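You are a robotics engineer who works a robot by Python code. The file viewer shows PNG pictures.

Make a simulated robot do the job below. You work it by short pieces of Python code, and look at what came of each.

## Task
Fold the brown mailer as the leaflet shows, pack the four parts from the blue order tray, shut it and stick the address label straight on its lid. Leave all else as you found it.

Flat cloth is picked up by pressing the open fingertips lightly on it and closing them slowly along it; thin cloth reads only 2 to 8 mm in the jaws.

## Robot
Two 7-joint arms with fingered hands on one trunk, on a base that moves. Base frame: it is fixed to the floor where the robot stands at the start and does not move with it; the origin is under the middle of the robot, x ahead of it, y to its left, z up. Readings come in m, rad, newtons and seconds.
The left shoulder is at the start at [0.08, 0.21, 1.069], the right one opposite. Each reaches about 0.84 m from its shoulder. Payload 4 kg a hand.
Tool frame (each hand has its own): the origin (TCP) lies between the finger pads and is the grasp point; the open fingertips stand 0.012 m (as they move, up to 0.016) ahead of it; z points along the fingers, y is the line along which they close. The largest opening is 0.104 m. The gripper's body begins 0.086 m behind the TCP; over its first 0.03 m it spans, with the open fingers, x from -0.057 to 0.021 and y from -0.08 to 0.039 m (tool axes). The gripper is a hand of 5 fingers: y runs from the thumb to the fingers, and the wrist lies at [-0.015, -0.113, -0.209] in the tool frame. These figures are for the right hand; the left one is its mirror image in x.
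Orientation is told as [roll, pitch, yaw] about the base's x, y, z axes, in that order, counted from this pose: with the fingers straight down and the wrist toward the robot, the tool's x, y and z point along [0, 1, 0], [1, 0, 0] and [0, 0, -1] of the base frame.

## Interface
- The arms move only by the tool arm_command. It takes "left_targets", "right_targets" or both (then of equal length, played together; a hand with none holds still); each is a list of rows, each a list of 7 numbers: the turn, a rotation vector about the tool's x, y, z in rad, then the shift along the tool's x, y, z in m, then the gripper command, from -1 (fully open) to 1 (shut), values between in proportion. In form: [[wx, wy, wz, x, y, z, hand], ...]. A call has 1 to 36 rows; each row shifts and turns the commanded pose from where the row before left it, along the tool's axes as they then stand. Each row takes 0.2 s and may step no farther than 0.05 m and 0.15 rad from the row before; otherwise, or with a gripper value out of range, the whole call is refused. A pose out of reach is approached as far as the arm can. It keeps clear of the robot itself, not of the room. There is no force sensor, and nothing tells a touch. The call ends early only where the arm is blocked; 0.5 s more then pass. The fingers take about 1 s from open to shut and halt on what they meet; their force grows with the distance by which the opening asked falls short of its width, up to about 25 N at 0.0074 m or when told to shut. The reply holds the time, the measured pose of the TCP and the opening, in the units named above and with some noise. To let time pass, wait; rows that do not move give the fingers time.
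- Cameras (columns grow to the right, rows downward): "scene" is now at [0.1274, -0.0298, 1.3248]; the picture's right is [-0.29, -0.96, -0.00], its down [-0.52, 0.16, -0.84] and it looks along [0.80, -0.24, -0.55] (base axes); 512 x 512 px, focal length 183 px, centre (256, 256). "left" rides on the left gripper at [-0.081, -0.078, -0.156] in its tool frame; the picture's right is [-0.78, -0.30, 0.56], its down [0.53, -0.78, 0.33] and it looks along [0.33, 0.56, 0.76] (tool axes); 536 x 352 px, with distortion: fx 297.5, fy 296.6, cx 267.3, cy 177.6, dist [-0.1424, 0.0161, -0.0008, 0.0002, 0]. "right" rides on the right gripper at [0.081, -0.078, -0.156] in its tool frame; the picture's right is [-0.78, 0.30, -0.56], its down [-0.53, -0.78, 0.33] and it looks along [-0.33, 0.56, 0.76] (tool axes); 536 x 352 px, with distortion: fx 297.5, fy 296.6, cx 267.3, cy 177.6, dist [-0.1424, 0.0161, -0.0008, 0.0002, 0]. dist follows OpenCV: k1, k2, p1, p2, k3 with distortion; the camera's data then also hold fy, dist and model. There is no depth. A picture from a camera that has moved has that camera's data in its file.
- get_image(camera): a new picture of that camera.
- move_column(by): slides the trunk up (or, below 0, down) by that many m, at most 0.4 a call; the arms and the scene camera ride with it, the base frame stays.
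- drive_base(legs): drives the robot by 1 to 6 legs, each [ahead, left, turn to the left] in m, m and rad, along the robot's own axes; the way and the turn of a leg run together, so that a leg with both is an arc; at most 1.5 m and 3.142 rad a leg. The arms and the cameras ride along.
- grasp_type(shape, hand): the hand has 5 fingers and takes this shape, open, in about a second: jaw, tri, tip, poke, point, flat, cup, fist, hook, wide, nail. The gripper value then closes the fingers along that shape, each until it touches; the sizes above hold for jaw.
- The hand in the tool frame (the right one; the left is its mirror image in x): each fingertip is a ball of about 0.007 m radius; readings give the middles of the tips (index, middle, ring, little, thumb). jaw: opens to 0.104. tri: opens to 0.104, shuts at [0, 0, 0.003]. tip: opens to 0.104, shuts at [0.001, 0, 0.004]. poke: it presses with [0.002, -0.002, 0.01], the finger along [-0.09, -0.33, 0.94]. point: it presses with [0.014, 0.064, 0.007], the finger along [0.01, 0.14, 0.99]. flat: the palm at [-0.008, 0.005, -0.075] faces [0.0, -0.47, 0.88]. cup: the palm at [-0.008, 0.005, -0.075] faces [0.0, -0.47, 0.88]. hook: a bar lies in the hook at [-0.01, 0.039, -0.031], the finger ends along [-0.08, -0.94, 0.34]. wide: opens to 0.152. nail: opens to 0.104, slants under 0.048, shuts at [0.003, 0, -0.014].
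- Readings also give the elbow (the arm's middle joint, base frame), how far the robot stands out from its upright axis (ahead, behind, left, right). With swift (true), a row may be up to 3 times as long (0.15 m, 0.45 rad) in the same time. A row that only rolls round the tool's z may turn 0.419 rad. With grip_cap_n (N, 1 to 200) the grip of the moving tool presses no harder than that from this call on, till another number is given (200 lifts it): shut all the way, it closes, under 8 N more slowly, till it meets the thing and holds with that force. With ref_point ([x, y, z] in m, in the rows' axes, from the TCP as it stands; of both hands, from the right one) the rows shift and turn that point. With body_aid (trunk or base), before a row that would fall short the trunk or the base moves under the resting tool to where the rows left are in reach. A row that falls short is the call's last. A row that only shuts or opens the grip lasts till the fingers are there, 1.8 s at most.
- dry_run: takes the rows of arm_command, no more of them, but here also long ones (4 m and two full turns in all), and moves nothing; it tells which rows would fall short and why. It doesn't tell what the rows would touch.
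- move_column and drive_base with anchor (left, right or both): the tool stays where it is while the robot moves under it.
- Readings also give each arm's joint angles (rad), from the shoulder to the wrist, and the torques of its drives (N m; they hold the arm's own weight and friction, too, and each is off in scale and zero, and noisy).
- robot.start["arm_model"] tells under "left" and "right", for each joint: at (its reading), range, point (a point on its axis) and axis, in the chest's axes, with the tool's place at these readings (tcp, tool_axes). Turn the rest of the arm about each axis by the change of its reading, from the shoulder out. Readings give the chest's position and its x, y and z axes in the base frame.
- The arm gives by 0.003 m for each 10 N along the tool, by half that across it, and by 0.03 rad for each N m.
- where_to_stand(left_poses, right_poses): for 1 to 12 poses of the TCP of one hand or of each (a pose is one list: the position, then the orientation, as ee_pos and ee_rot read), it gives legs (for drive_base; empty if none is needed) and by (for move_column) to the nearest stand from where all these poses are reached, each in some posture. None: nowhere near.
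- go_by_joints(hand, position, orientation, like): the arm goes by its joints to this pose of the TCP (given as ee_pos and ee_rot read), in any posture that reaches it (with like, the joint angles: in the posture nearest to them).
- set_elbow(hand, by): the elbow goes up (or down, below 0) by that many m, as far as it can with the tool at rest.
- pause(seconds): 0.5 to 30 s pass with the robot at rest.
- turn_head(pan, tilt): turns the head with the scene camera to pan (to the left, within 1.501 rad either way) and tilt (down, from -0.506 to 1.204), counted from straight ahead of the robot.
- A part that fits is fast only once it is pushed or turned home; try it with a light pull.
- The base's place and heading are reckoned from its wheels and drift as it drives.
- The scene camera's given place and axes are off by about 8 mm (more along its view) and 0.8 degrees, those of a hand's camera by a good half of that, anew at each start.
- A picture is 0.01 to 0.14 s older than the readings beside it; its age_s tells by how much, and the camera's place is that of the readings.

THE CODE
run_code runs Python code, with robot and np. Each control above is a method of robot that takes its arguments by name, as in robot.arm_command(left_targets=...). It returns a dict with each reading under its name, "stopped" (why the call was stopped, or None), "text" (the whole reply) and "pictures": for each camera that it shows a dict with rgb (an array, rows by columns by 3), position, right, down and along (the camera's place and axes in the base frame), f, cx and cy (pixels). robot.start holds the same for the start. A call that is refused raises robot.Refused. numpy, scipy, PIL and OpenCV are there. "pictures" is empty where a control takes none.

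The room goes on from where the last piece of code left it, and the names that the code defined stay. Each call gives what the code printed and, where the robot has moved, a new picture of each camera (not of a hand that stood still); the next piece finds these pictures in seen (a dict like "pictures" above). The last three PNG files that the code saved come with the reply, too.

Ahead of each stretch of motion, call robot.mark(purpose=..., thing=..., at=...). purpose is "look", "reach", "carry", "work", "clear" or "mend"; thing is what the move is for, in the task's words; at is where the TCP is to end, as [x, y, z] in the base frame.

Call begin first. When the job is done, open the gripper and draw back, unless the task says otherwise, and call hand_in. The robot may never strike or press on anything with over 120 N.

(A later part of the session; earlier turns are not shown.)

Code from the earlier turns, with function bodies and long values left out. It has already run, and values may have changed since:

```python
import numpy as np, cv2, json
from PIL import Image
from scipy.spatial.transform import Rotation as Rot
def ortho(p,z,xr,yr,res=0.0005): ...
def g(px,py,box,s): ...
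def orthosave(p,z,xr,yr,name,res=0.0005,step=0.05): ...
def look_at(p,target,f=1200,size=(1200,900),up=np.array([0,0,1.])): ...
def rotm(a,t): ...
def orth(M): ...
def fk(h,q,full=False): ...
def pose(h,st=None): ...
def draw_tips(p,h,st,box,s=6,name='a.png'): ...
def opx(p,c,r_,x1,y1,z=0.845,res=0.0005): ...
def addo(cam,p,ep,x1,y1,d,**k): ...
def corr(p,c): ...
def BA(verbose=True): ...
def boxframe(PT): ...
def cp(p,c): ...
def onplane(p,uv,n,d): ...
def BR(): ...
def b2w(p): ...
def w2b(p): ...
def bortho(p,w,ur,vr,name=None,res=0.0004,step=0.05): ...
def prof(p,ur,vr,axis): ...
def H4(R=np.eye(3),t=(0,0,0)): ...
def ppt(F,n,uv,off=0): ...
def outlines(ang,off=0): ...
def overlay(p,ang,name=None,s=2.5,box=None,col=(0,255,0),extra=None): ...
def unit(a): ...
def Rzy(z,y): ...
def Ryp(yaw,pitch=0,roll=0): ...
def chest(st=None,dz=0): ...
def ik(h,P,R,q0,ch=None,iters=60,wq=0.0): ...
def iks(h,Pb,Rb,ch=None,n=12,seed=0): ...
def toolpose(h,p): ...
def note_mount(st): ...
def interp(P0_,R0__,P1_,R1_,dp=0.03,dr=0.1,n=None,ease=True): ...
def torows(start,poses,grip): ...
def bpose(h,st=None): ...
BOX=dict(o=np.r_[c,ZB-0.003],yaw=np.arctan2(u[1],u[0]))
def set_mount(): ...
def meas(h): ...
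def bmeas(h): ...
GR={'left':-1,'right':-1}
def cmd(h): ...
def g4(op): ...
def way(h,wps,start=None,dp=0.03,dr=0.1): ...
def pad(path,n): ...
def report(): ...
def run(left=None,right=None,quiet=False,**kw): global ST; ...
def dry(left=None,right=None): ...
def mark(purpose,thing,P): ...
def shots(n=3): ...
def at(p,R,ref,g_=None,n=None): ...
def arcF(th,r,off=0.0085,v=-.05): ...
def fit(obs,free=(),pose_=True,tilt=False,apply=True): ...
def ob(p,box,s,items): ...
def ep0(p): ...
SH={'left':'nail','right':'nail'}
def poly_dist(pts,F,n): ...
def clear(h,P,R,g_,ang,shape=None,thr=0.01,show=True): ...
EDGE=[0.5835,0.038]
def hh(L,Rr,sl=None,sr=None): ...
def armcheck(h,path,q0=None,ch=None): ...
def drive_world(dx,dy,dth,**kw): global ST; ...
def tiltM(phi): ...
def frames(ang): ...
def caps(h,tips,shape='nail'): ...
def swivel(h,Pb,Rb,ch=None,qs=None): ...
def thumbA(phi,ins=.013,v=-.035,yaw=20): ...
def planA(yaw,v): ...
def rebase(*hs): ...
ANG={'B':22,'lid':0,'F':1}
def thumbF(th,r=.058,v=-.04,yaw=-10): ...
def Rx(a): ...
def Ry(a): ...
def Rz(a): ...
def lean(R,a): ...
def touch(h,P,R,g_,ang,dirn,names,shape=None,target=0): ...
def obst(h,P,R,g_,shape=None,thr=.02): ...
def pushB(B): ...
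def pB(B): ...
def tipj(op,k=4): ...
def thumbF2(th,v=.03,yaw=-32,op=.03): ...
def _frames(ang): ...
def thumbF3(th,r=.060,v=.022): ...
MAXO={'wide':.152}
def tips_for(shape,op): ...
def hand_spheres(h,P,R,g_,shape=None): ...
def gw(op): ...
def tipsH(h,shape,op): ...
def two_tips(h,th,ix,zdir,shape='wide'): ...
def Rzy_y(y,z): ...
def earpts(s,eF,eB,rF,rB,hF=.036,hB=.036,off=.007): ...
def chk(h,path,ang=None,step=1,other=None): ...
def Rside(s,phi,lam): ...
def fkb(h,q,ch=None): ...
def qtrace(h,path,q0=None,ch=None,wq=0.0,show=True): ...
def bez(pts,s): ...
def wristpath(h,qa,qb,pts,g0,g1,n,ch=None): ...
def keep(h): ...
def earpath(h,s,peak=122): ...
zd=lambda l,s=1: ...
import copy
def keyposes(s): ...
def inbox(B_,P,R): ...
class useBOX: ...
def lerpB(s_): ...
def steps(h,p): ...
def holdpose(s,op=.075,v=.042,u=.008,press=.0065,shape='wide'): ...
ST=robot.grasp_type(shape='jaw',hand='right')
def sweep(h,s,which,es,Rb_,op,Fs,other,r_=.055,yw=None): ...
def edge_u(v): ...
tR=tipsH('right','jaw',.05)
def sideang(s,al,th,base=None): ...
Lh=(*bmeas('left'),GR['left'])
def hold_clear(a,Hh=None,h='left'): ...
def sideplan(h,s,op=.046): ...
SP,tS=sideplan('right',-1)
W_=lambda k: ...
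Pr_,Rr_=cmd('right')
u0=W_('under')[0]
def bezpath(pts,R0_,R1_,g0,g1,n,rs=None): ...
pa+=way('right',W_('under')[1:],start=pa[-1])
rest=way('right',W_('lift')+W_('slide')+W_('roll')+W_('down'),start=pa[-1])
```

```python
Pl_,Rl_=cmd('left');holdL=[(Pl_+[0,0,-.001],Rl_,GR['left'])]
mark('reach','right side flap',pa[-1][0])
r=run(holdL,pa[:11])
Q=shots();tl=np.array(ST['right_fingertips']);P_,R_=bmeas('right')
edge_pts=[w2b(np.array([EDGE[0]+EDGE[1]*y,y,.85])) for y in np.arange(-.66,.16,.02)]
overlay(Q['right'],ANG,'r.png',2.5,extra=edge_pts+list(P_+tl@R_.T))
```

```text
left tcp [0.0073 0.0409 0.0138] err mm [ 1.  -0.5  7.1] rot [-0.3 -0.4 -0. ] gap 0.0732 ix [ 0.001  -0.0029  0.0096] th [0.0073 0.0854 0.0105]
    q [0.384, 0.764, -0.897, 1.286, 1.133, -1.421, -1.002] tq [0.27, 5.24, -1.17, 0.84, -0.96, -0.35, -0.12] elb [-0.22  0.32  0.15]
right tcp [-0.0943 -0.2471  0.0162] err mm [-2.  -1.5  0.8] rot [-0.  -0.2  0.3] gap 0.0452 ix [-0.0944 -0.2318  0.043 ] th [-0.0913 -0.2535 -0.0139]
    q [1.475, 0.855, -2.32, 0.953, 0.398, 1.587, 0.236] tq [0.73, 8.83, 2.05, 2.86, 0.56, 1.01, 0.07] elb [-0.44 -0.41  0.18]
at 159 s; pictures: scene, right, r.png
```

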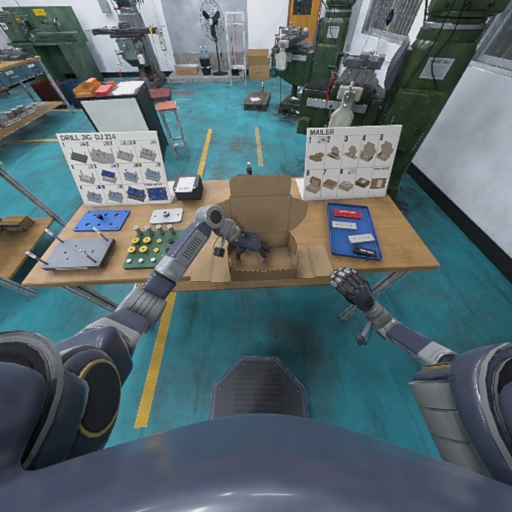

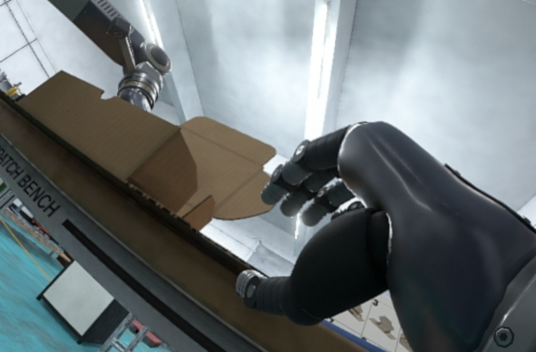

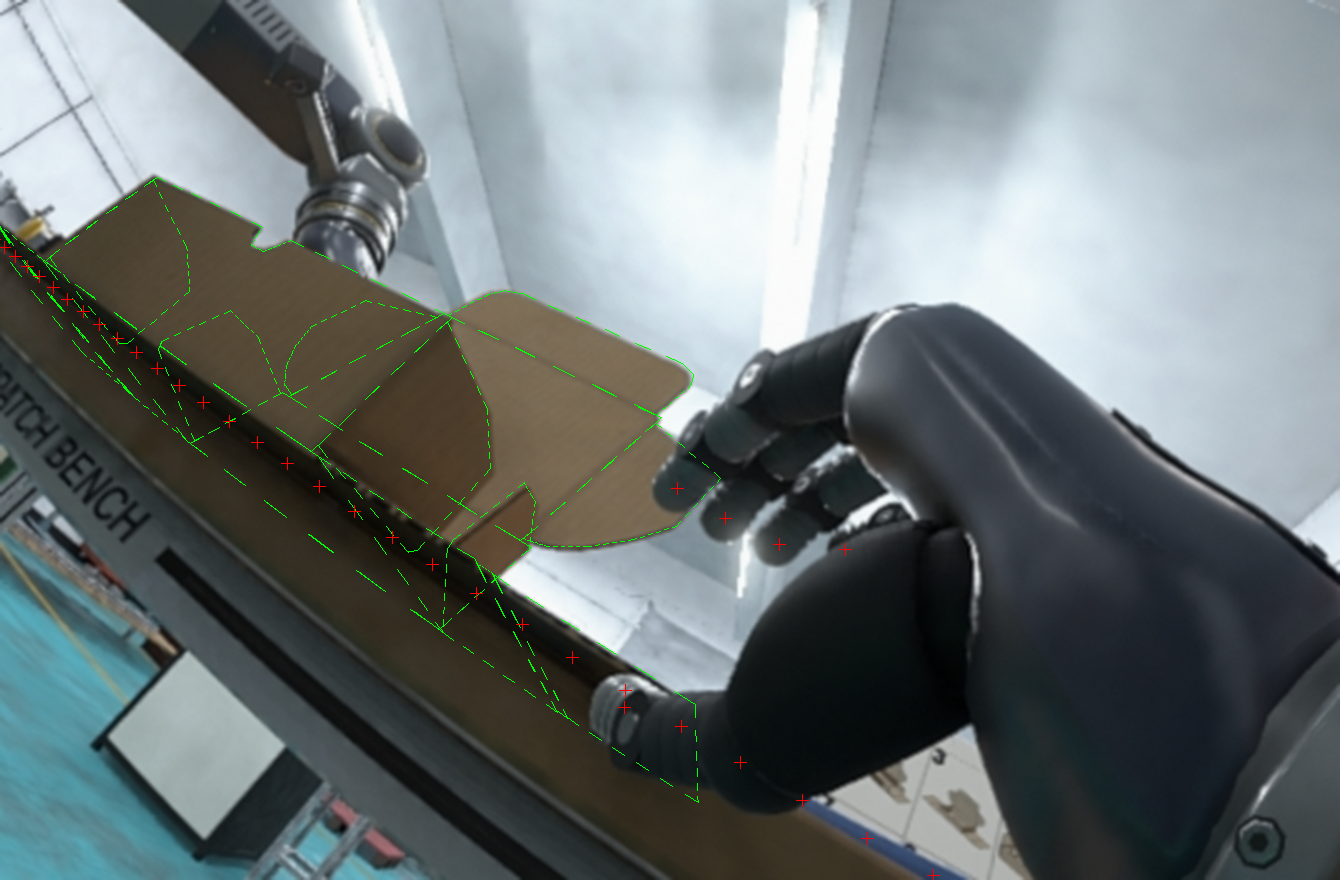

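```python
rebase('right')
p=way('right',W_('under')[1:]+W_('lift')[:5]);print(steps('right',p))
mark('work','right side wall',p[-1][0])
r=run(keep('left'),p)
Q=shots();a_=SP['lift'][4][1];overlay(Q['right'],a_,'r.png',2);overlay(Q['left'],a_,'l.png',2)
```

```text
(np.float64(0.028), np.float64(0.044))
left tcp [0.0073 0.0409 0.0137] err mm [ 1.  -0.5  7. ] rot [-0.3 -0.4 -0. ] gap 0.0732 ix [ 0.0011 -0.0029  0.0095] th [0.0073 0.0854 0.0105]
    q [0.384, 0.764, -0.897, 1.286, 1.133, -1.422, -1.002] tq [0.68, 4.69, -0.92, 0.81, -0.96, -0.24, -0.17] elb [-0.22  0.32  0.15]
right tcp [-0.046  -0.2104  0.1201] err mm [ 1.1 -0.3 -1.2] rot [ 0.2 -0.1 -0.1] gap 0.0468 ix [-0.0464 -0.1988  0.1488] th [-0.0446 -0.2147  0.0891]
    q [1.487, 0.927, -2.147, 1.299, 0.414, 1.311, 0.391] tq [0.01, 7.44, 3.45, 3.78, 0.57, 1.25, 0.05] elb [-0.44 -0.43  0.2 ]
at 160 s; pictures: scene, right, r.png, l.png
```

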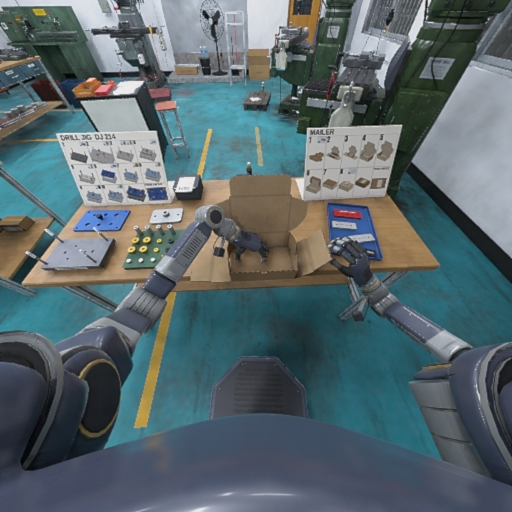

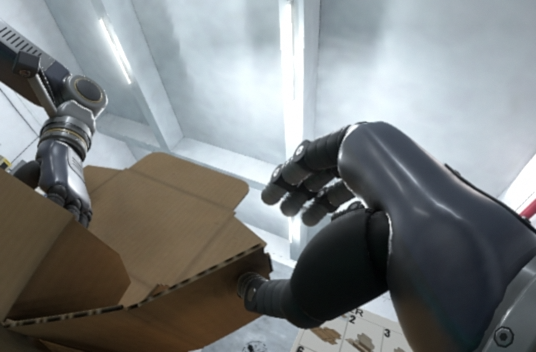

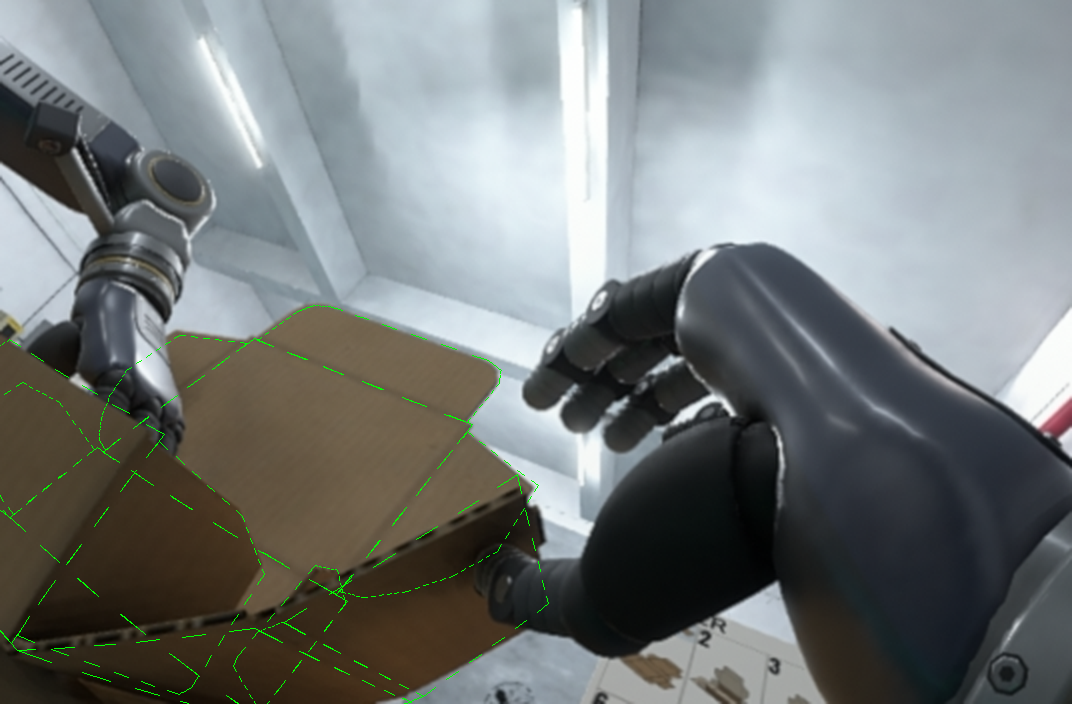

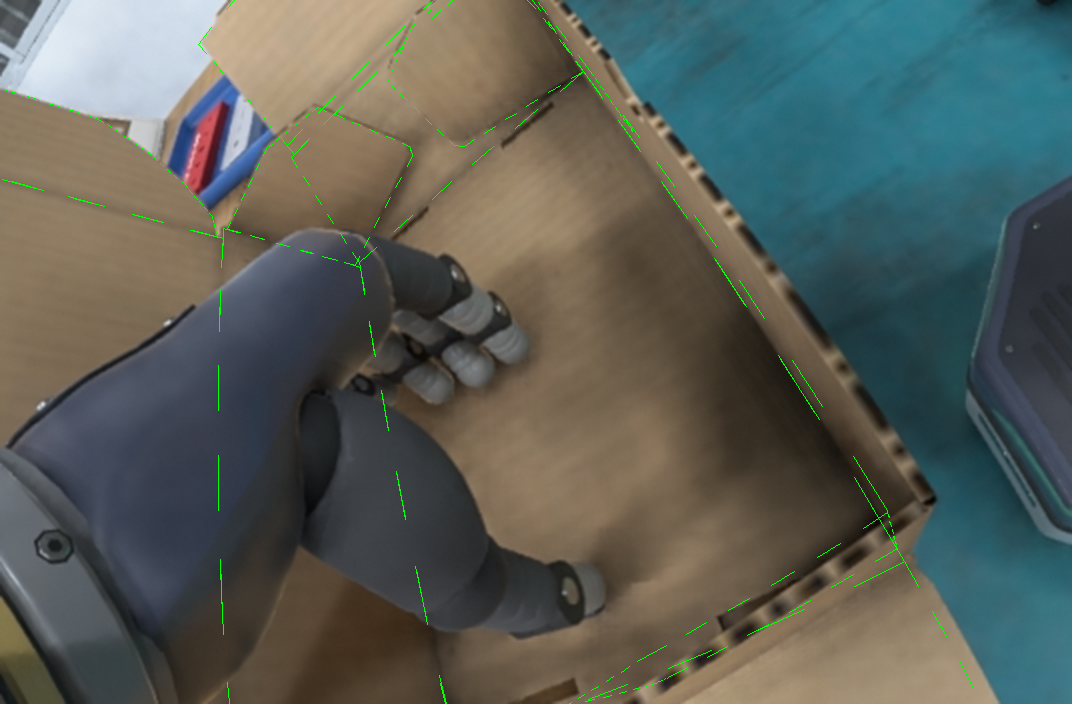

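```python
p=way('right',W_('lift')[5:]+W_('slide'));print(steps('right',p))
mark('work','right side wall',p[-1][0])
r=run(keep('left'),p)
Q=shots();a_=SP['slide'][-1][1];overlay(Q['right'],a_,'r.png',2);overlay(Q['left'],a_,'l.png',2);overlay(Q['scene'],a_,'s.png',5,(200,190,380,310))
```

```text
(np.float64(0.027), np.float64(0.078))
left tcp [0.0073 0.041  0.0138] err mm [ 1.  -0.4  7.1] rot [-0.3 -0.5 -0. ] gap 0.0733 ix [ 0.001  -0.0028  0.0096] th [0.0073 0.0855 0.0105]
    q [0.386, 0.763, -0.899, 1.286, 1.133, -1.421, -1.004] tq [0.17, 4.92, -1.18, 0.53, -0.99, -0.3, -0.11] elb [-0.22  0.32  0.15]
right tcp [-0.0233 -0.1302  0.0956] err mm [-0.2 -0.2 -0.4] rot [-0.1  0.2  0.1] gap 0.0472 ix [-0.0247 -0.1235  0.1257] th [-0.0207 -0.1262  0.0641]
    q [1.176, 0.747, -2.046, 1.089, 0.452, 1.408, 0.435] tq [0.09, 6.96, 2.04, 4.25, 0.09, 0.75, 0.07] elb [-0.38 -0.39  0.16]
at 162 s; pictures: scene, right, r.png, l.png, s.png
```

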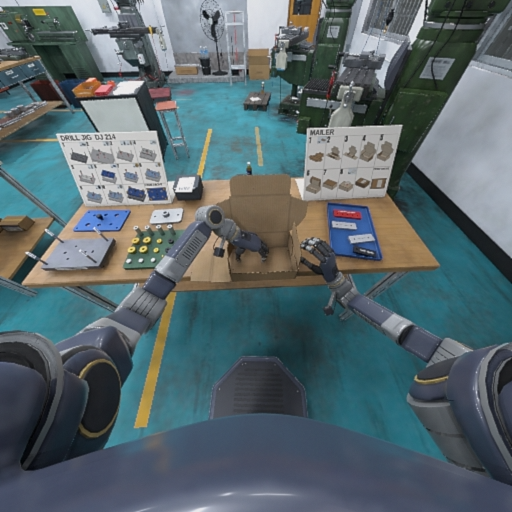

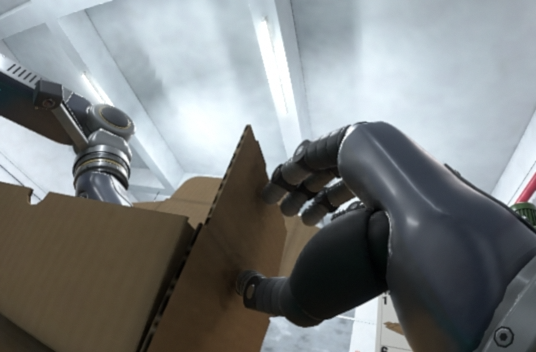

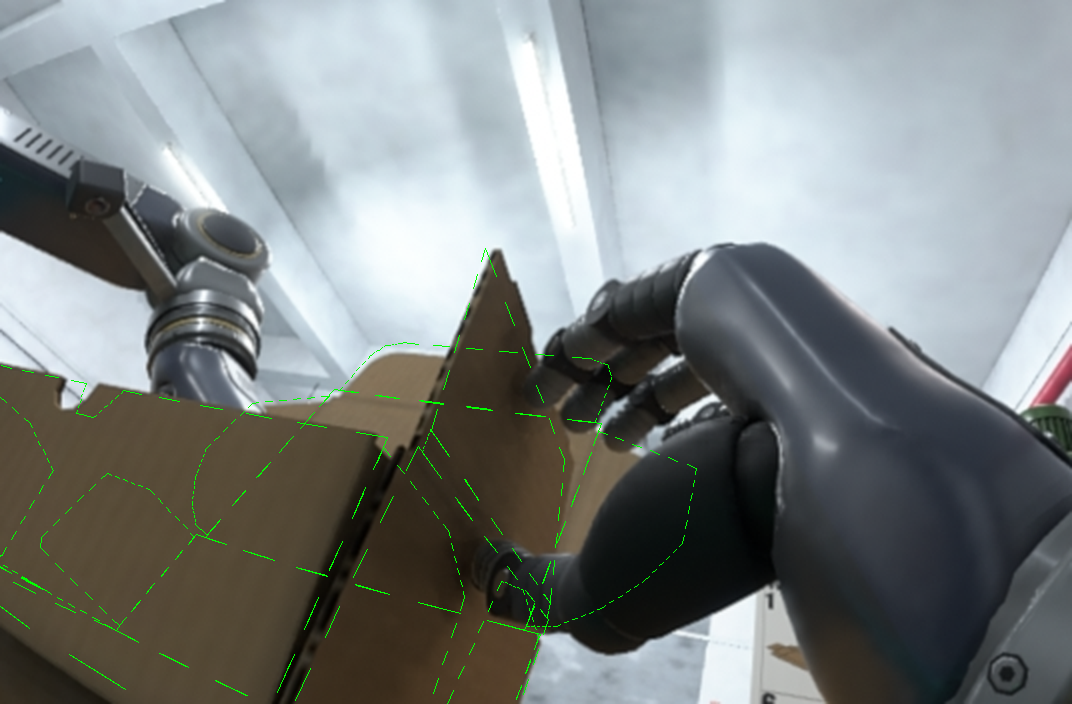

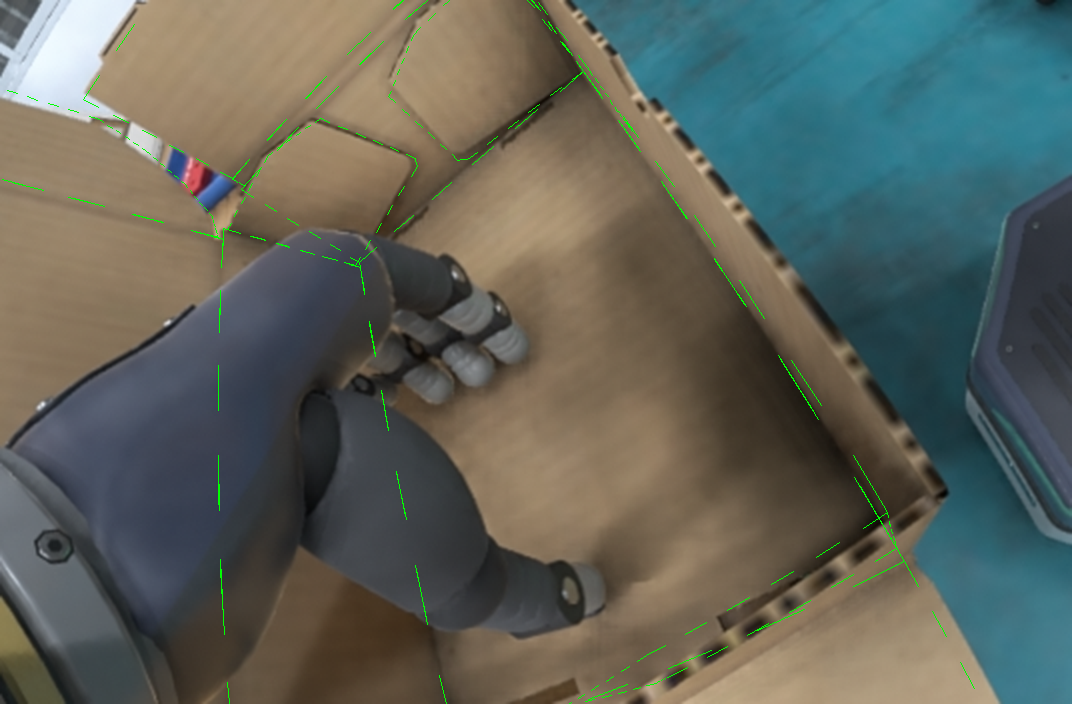

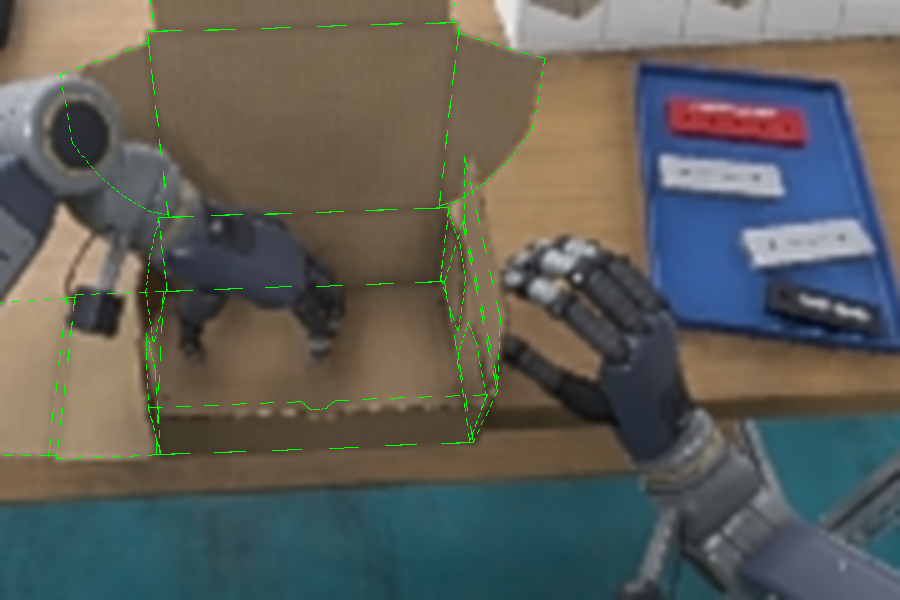

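```python
ANG['F']=83;SP,tS=sideplan('right',-1)
p=way('right',W_('roll')[:8]);print(steps('right',p))
mark('work','right inner wall',p[-1][0])
r=run(keep('left'),p)
Q=shots();a_=SP['roll'][7][1];overlay(Q['right'],a_,'r.png',2);overlay(Q['left'],a_,'l.png',3,(60,0,400,220));overlay(Q['scene'],a_,'s.png',5,(200,190,380,310))
```

```text
(np.float64(0.006), np.float64(0.149))
left tcp [0.0072 0.041  0.0137] err mm [ 0.9 -0.4  7. ] rot [-0.3 -0.5 -0. ] gap 0.0733 ix [ 0.001  -0.0028  0.0095] th [0.0072 0.0855 0.0105]
    q [0.386, 0.764, -0.899, 1.286, 1.133, -1.421, -1.002] tq [0.39, 4.72, -1.02, 0.73, -0.76, -0.33, -0.11] elb [-0.22  0.32  0.14]
right tcp [-0.0175 -0.1015  0.0753] err mm [1.8 0.1 2.1] rot [ 0.4 -0.  -0.2] gap 0.0468 ix [-0.0206 -0.0717  0.0848] th [-0.0169 -0.127   0.0577]
    q [0.96, 1.536, -2.187, 1.566, 0.211, 0.618, 0.611] tq [-1.64, 8.92, 0.3, 1.51, -0.56, 0.01, 0.08] elb [-0.29 -0.44  0.37]
at 165 s; pictures: scene, right, r.png, l.png, s.png
```

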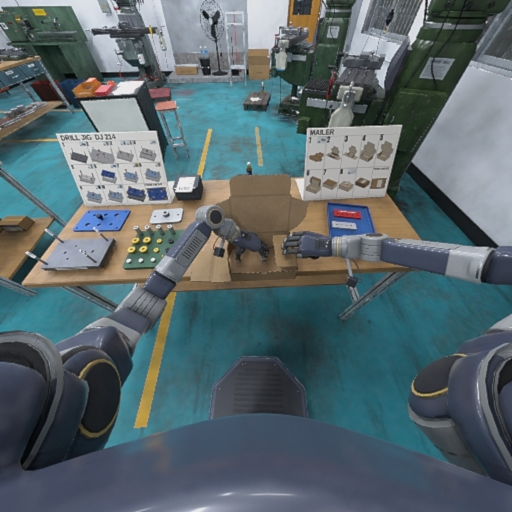

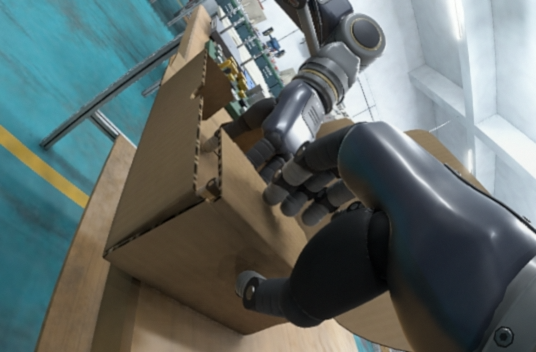

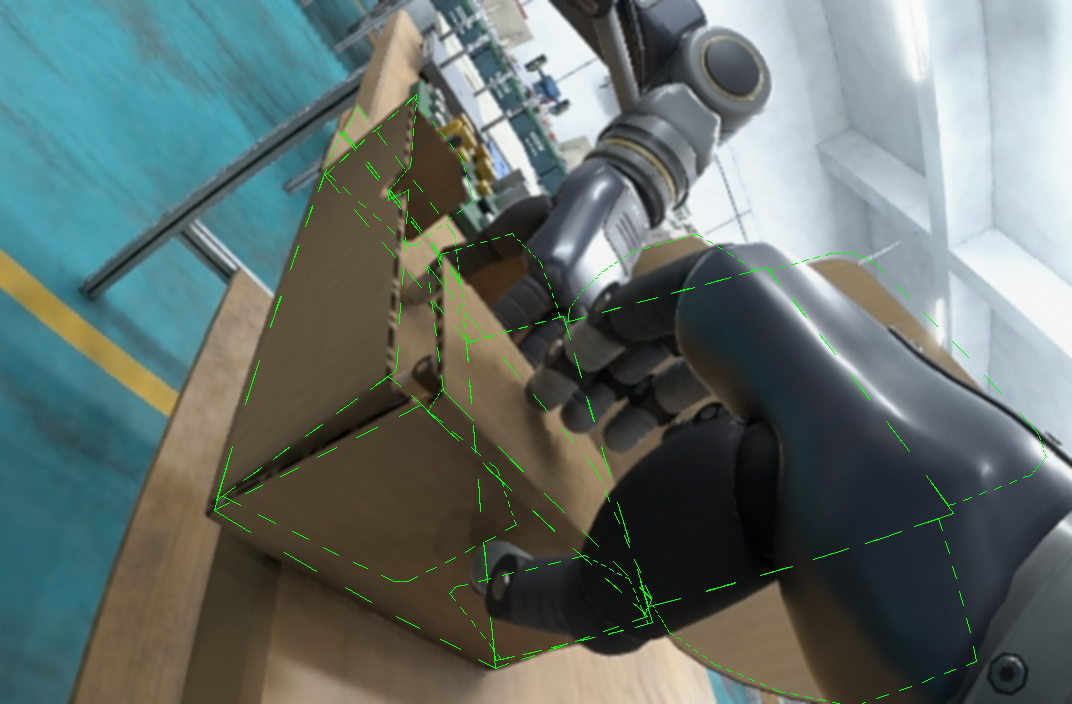

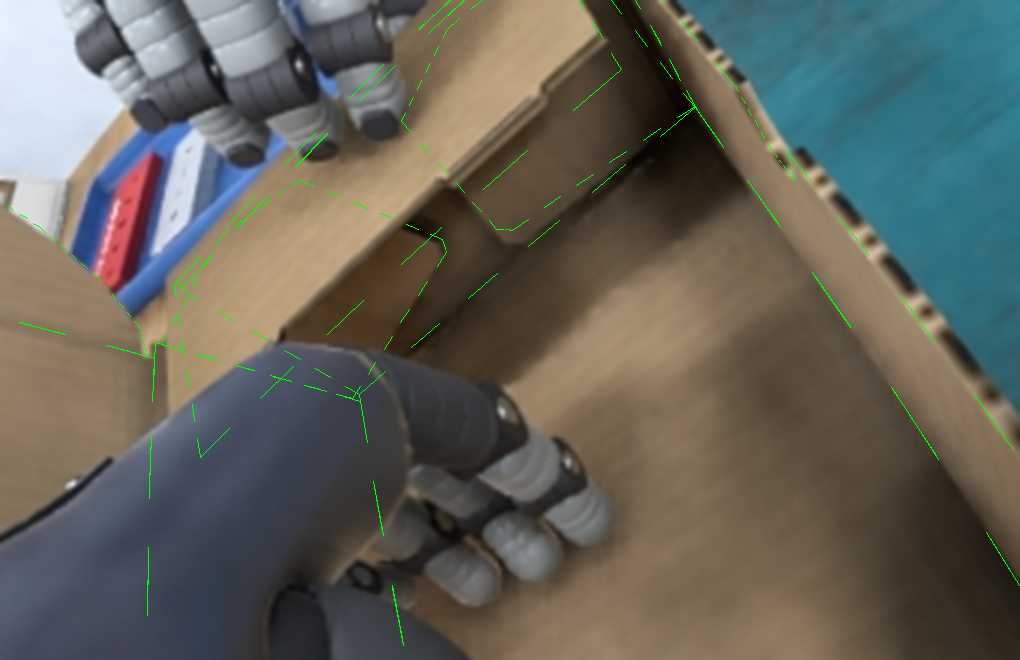

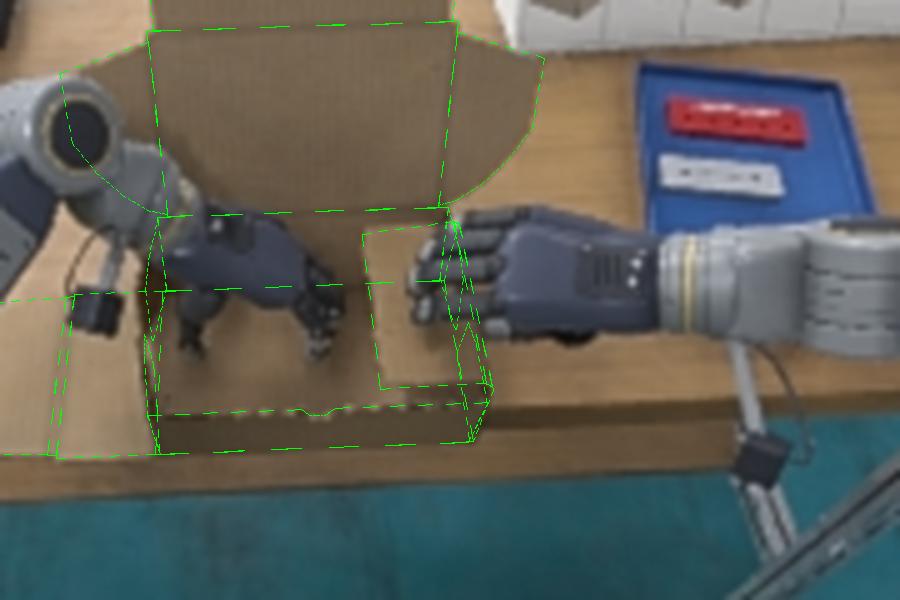

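```python
p=way('right',W_('roll')[8:]+W_('down')[:2]);print(steps('right',p))
mark('work','right inner wall',p[-1][0])
r=run(keep('left'),p);print(ST['right_fingertips'])
Q=shots();a_=SP['down'][1][1];overlay(Q['right'],a_,'r.png',2);overlay(Q['left'],a_,'l.png',4,(80,0,360,180));overlay(Q['scene'],a_,'s.png',5,(200,190,380,310))
```

```text
(np.float64(0.011), np.float64(0.149))
STOPPED stopped in row 4 (right hand): the arm was blocked; the commanded pose is now the measured one
time: 165.8
left_ee_pos: [0.63, -0.2221, 0.8641]
left_ee_rot: [0.013, -0.008, -1.608]
left_finger_gap: 0.0731
left_shape: wide
left_fingertips: [[-0.0064, 0.0438, 0.0044], [0.0102, 0.0423, 0.0041], [0.0268, 0.0455, 0.0003], [0.0415, 0.0459, -0.0148], [-0.0006, -0.0452, 0.0035]]
left_joint angles: [0.387, 0.764, -0.895, 1.292, 1.129, -1.419, -1.002]
left_joint torques: [0.53, 7.03, 0.51, 3.13, -0.08, 0.36, -0.12]
left_elbow: [0.4095, 0.0641, 0.9914]
right_ee_pos: [0.6034, -0.3592, 0.9347]
right_ee_rot: [-0.302, -0.224, 1.531]
right_finger_gap: 0.0455
right_shape: jaw
right_fingertips: [[0.0076,
left tcp [0.0085 0.0406 0.0121] err mm [ 2.3 -0.8  5.4] rot [-0.5 -0.8  0.2] gap 0.0731 ix [ 0.0025 -0.0033  0.008 ] th [0.0077 0.0858 0.0082]
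    q [0.387, 0.764, -0.895, 1.292, 1.129, -1.419, -1.002] tq [0.53, 7.03, 0.51, 3.13, -0.08, 0.36, -0.12] elb [-0.22  0.32  0.14]
right tcp [-0.0121 -0.0959  0.0832] err mm [ 2.9 15.5 47.5] rot [12.8 -5.2 -0.5] gap 0.0455 ix [-0.0181 -0.067   0.0833] th [-0.0116 -0.1254  0.0737]
    q [0.719, 1.836, -2.302, 1.595, 0.204, 0.524, 0.883] tq [-1.98, 8.74, 1.2, 0.75, -0.32, 0.29, 0.04] elb [-0.24 -0.39  0.46]
[[0.0076, 0.0283, 0.0042], [-0.0112, 0.03, 0.0038], [-0.0273, 0.0316, 0.0003], [-0.0428, 0.0332, -0.0118], [0.0004, -0.0308, 0.0027]]
at 166 s; pictures: scene, right, r.png, l.png, s.png
```

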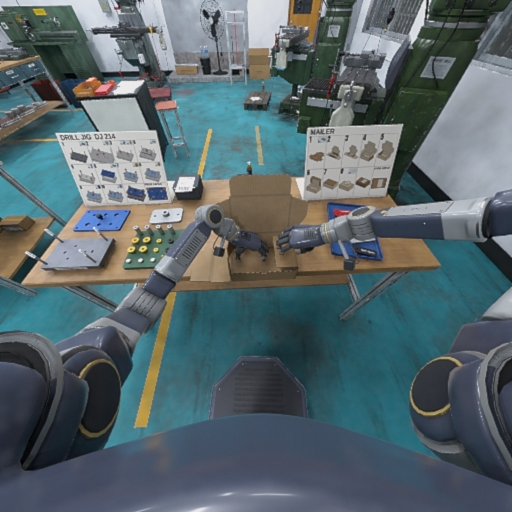

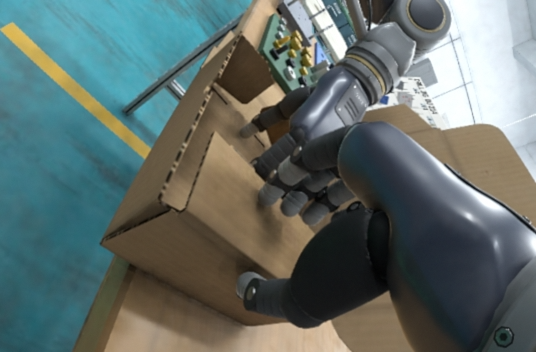

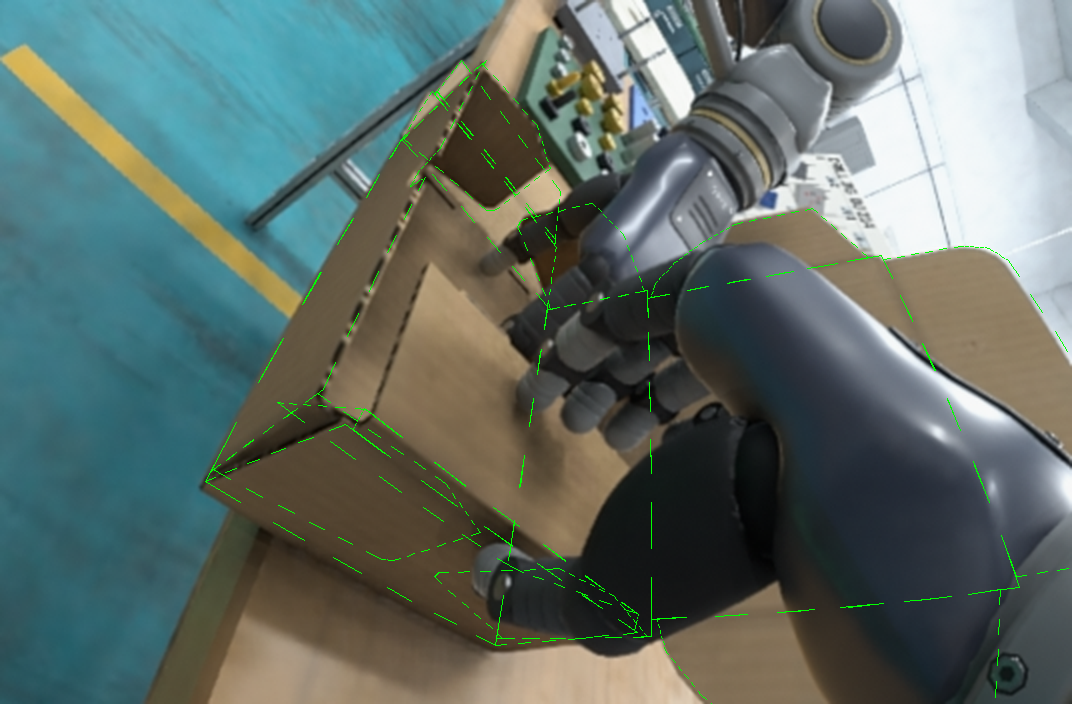

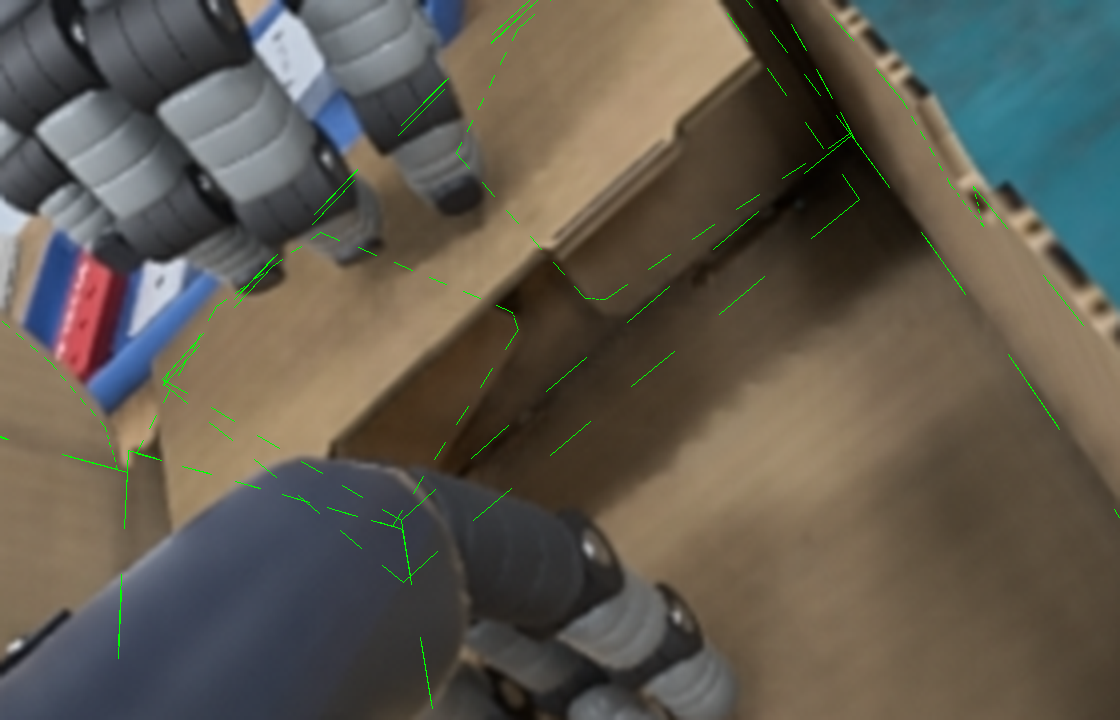

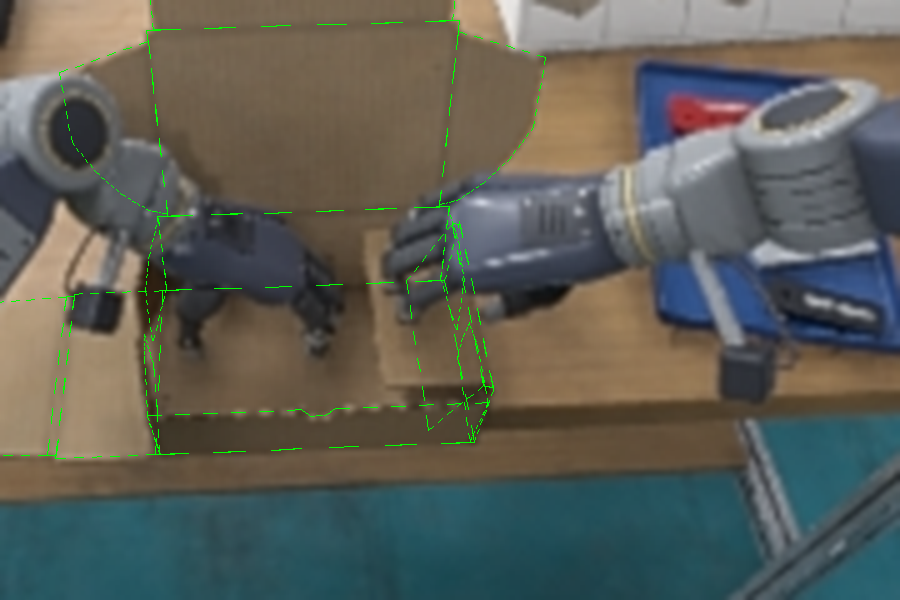

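```python
print(r['text'][:200]);rebase('left','right')
Q=shots(8)
def enh(p,target,f,size,name,gam=.7,up=None):
    v=look_at(p,b2w(np.array(target,float)),f,size) if up is None else look_at(p,b2w(np.array(target,float)),f,size,up);im=(255*(v['rgb']/255.)**gam).astype(np.uint8);Image.fromarray(im).save(name);v['rgb']=im;return v
vR=enh(Q['right'],(-.05,-.10,.055),1400,(1200,900),'r.png')
vL=enh(Q['left'],(-.0,-.10,.045),1500,(1200,900),'l.png',.55)
print(w2b(Q['right']['position']),w2b(Q['left']['position']))
```

```text
time: 165.8
left_ee_pos: [0.63, -0.2221, 0.8641]
left_ee_rot: [0.013, -0.008, -1.608]
left_finger_gap: 0.0731
left_shape: wide
left_fingertips: [[-0.0064, 0.0438, 0.0044], [0.0102, 0.0423, 0.0041], [0
[-0.13503768 -0.19689528  0.18430104] [-0.07696143  0.1242621   0.16601206]
at 166 s; pictures: r.png, l.png
```

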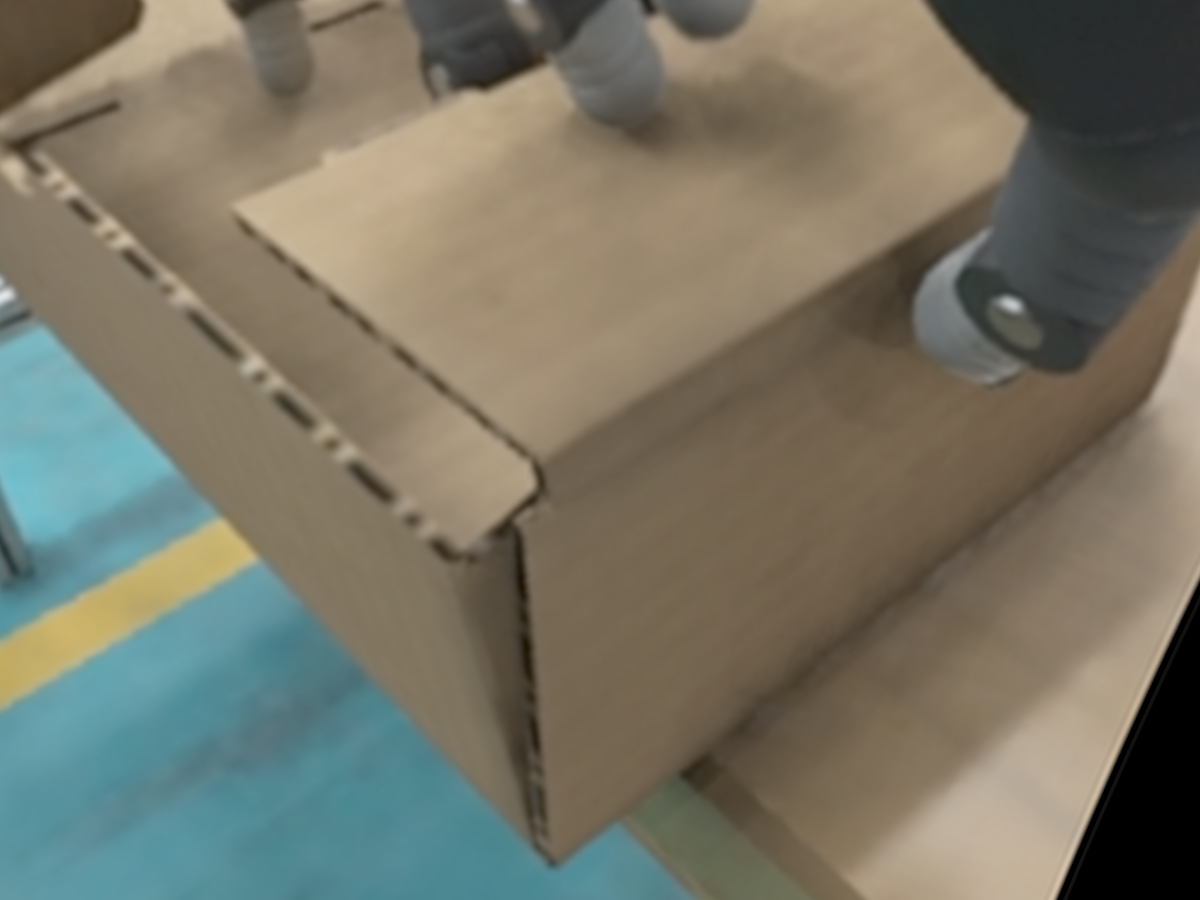

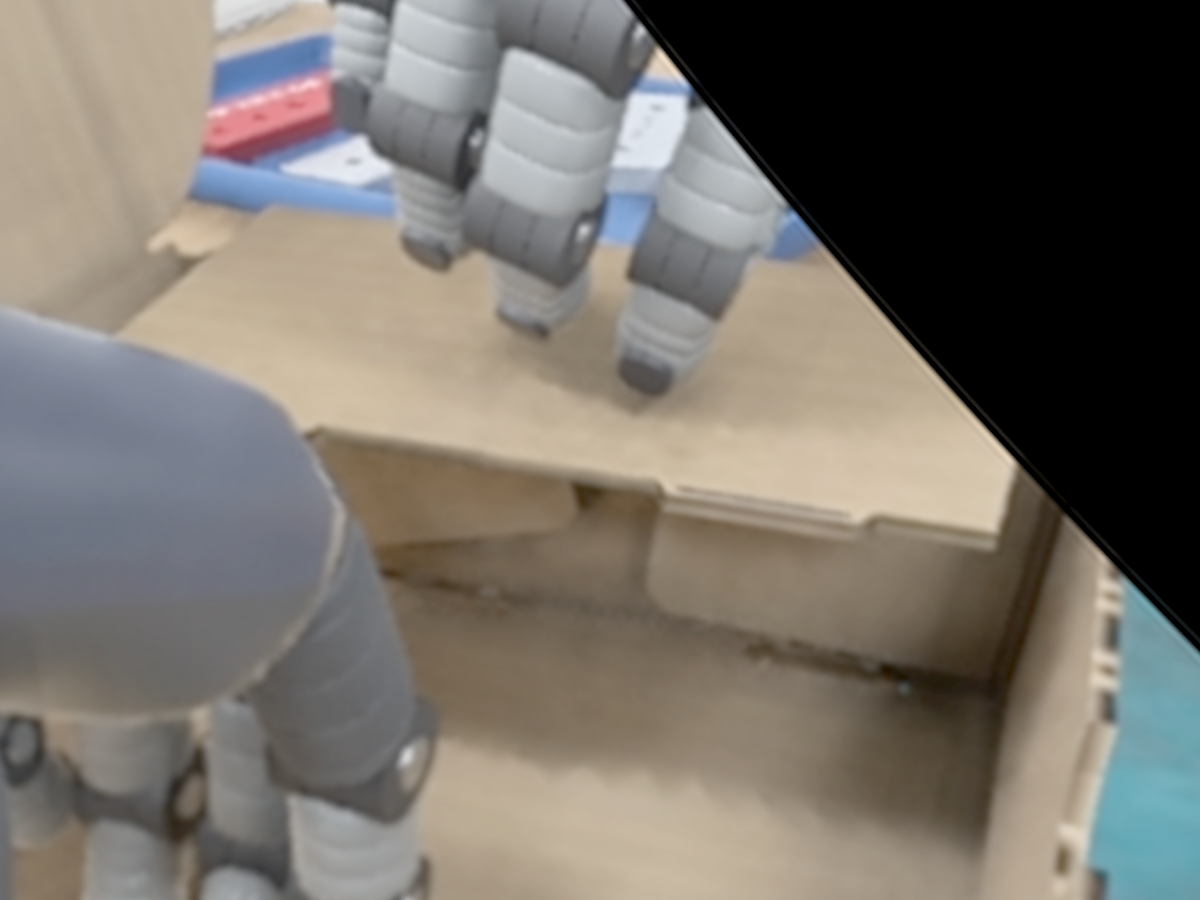

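```python
ANG.update(SR=89,TR=20,IR=77,eFR=90,eBR=90)
obs=[(vR,np.array(px,float),n,uv,off) for px,n,uv,off in[((237,212),'IR',(-.0685,-.263),0),((534,470),'IR',(-.0715,-.1935),0),((518,522),'SR',(-.0746,-.187),0),((548,862),'SR',(-.0746,-.1154),0),((455,555),'F',(-.146,-.112),0),((250,365),'F',((-.146,-.02),(-.146,-.1)),0),((800,290),'IR',((-.07,-.1935),(.07,-.1935)),-.001)]]
obs+=[(vL,np.array(px,float),n,uv,off) for px,n,uv,off in[((997,542),'IR',(-.0685,-.263),0),((500,460),'IR',((-.06,-.263),(.06,-.263)),0),((572,527),'eBR',(.081,-.1825),0),((420,542),'eBR',((.0775,-.112),(.0775,-.179)),0),((652,598),'eFR',(-.081,-.1825),0),((745,648),'base',(-.0245,-.109),.0013),((900,680),'base',(-.055,-.109),.0013)]]
B_sav=copy.deepcopy(BOX)
fit(obs,('B','F','SR','TR','IR','eFR','eBR'));print(BOX,ANG)
overlay(vR,ANG,'r.png',1);overlay(vL,ANG,'l.png',1)
F_=frames(ANG);print('back ear peak',ppt(F_,'eBR',(.1403,-.157)),'front ear peak',ppt(F_,'eFR',(-.1403,-.157)),'hinge2',ppt(F_,'IR',(0,-.1935)))
```

```text
shift mm (box) [-2.2 -1.4 -0. ] dyaw 0.53 tilt [ 0. -0.] {'B': np.float64(75.4), 'F': np.float64(84.0), 'SR': np.float64(91.1), 'TR': np.float64(7.9), 'IR': np.float64(88.0), 'eFR': np.float64(99.7), 'eBR': np.float64(96.8)} res [-10.5  13.7  -1.6  -7.7   0.3   1.3  -2.6   3.4  -3.   -3.4   0.4   0.5
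  -7.8  -8.9  -3.1   0.   -0.6  -1.3 -11.5  -2.7  -0.   -5.6   5.4  -8.1]
{'o': array([ 0.61677529, -0.26451753,  0.84990399]), 'yaw': np.float64(-0.034019527531902696)} {'B': np.float64(75.40952937426904), 'lid': 0, 'F': np.float64(84.03335585997442), 'dL': 0, 'tuck': 0, 'eFL': 85, 'eBL': 85, 'eFR': np.float64(99.65840181819244), 'eBR': np.float64(96.84266609049436), 'SR': np.float64(91.14027664248395), 'TR': np.float64(7.906848763057167), 'IR': np.float64(88.00857263687722)}
back ear peak [ 0.04791178 -0.10663855  0.07633638] front ear peak [-0.03730766 -0.10445018  0.0714555 ] hinge2 [ 0.         -0.11295304  0.07950496]
at 166 s; pictures: r.png, l.png
```

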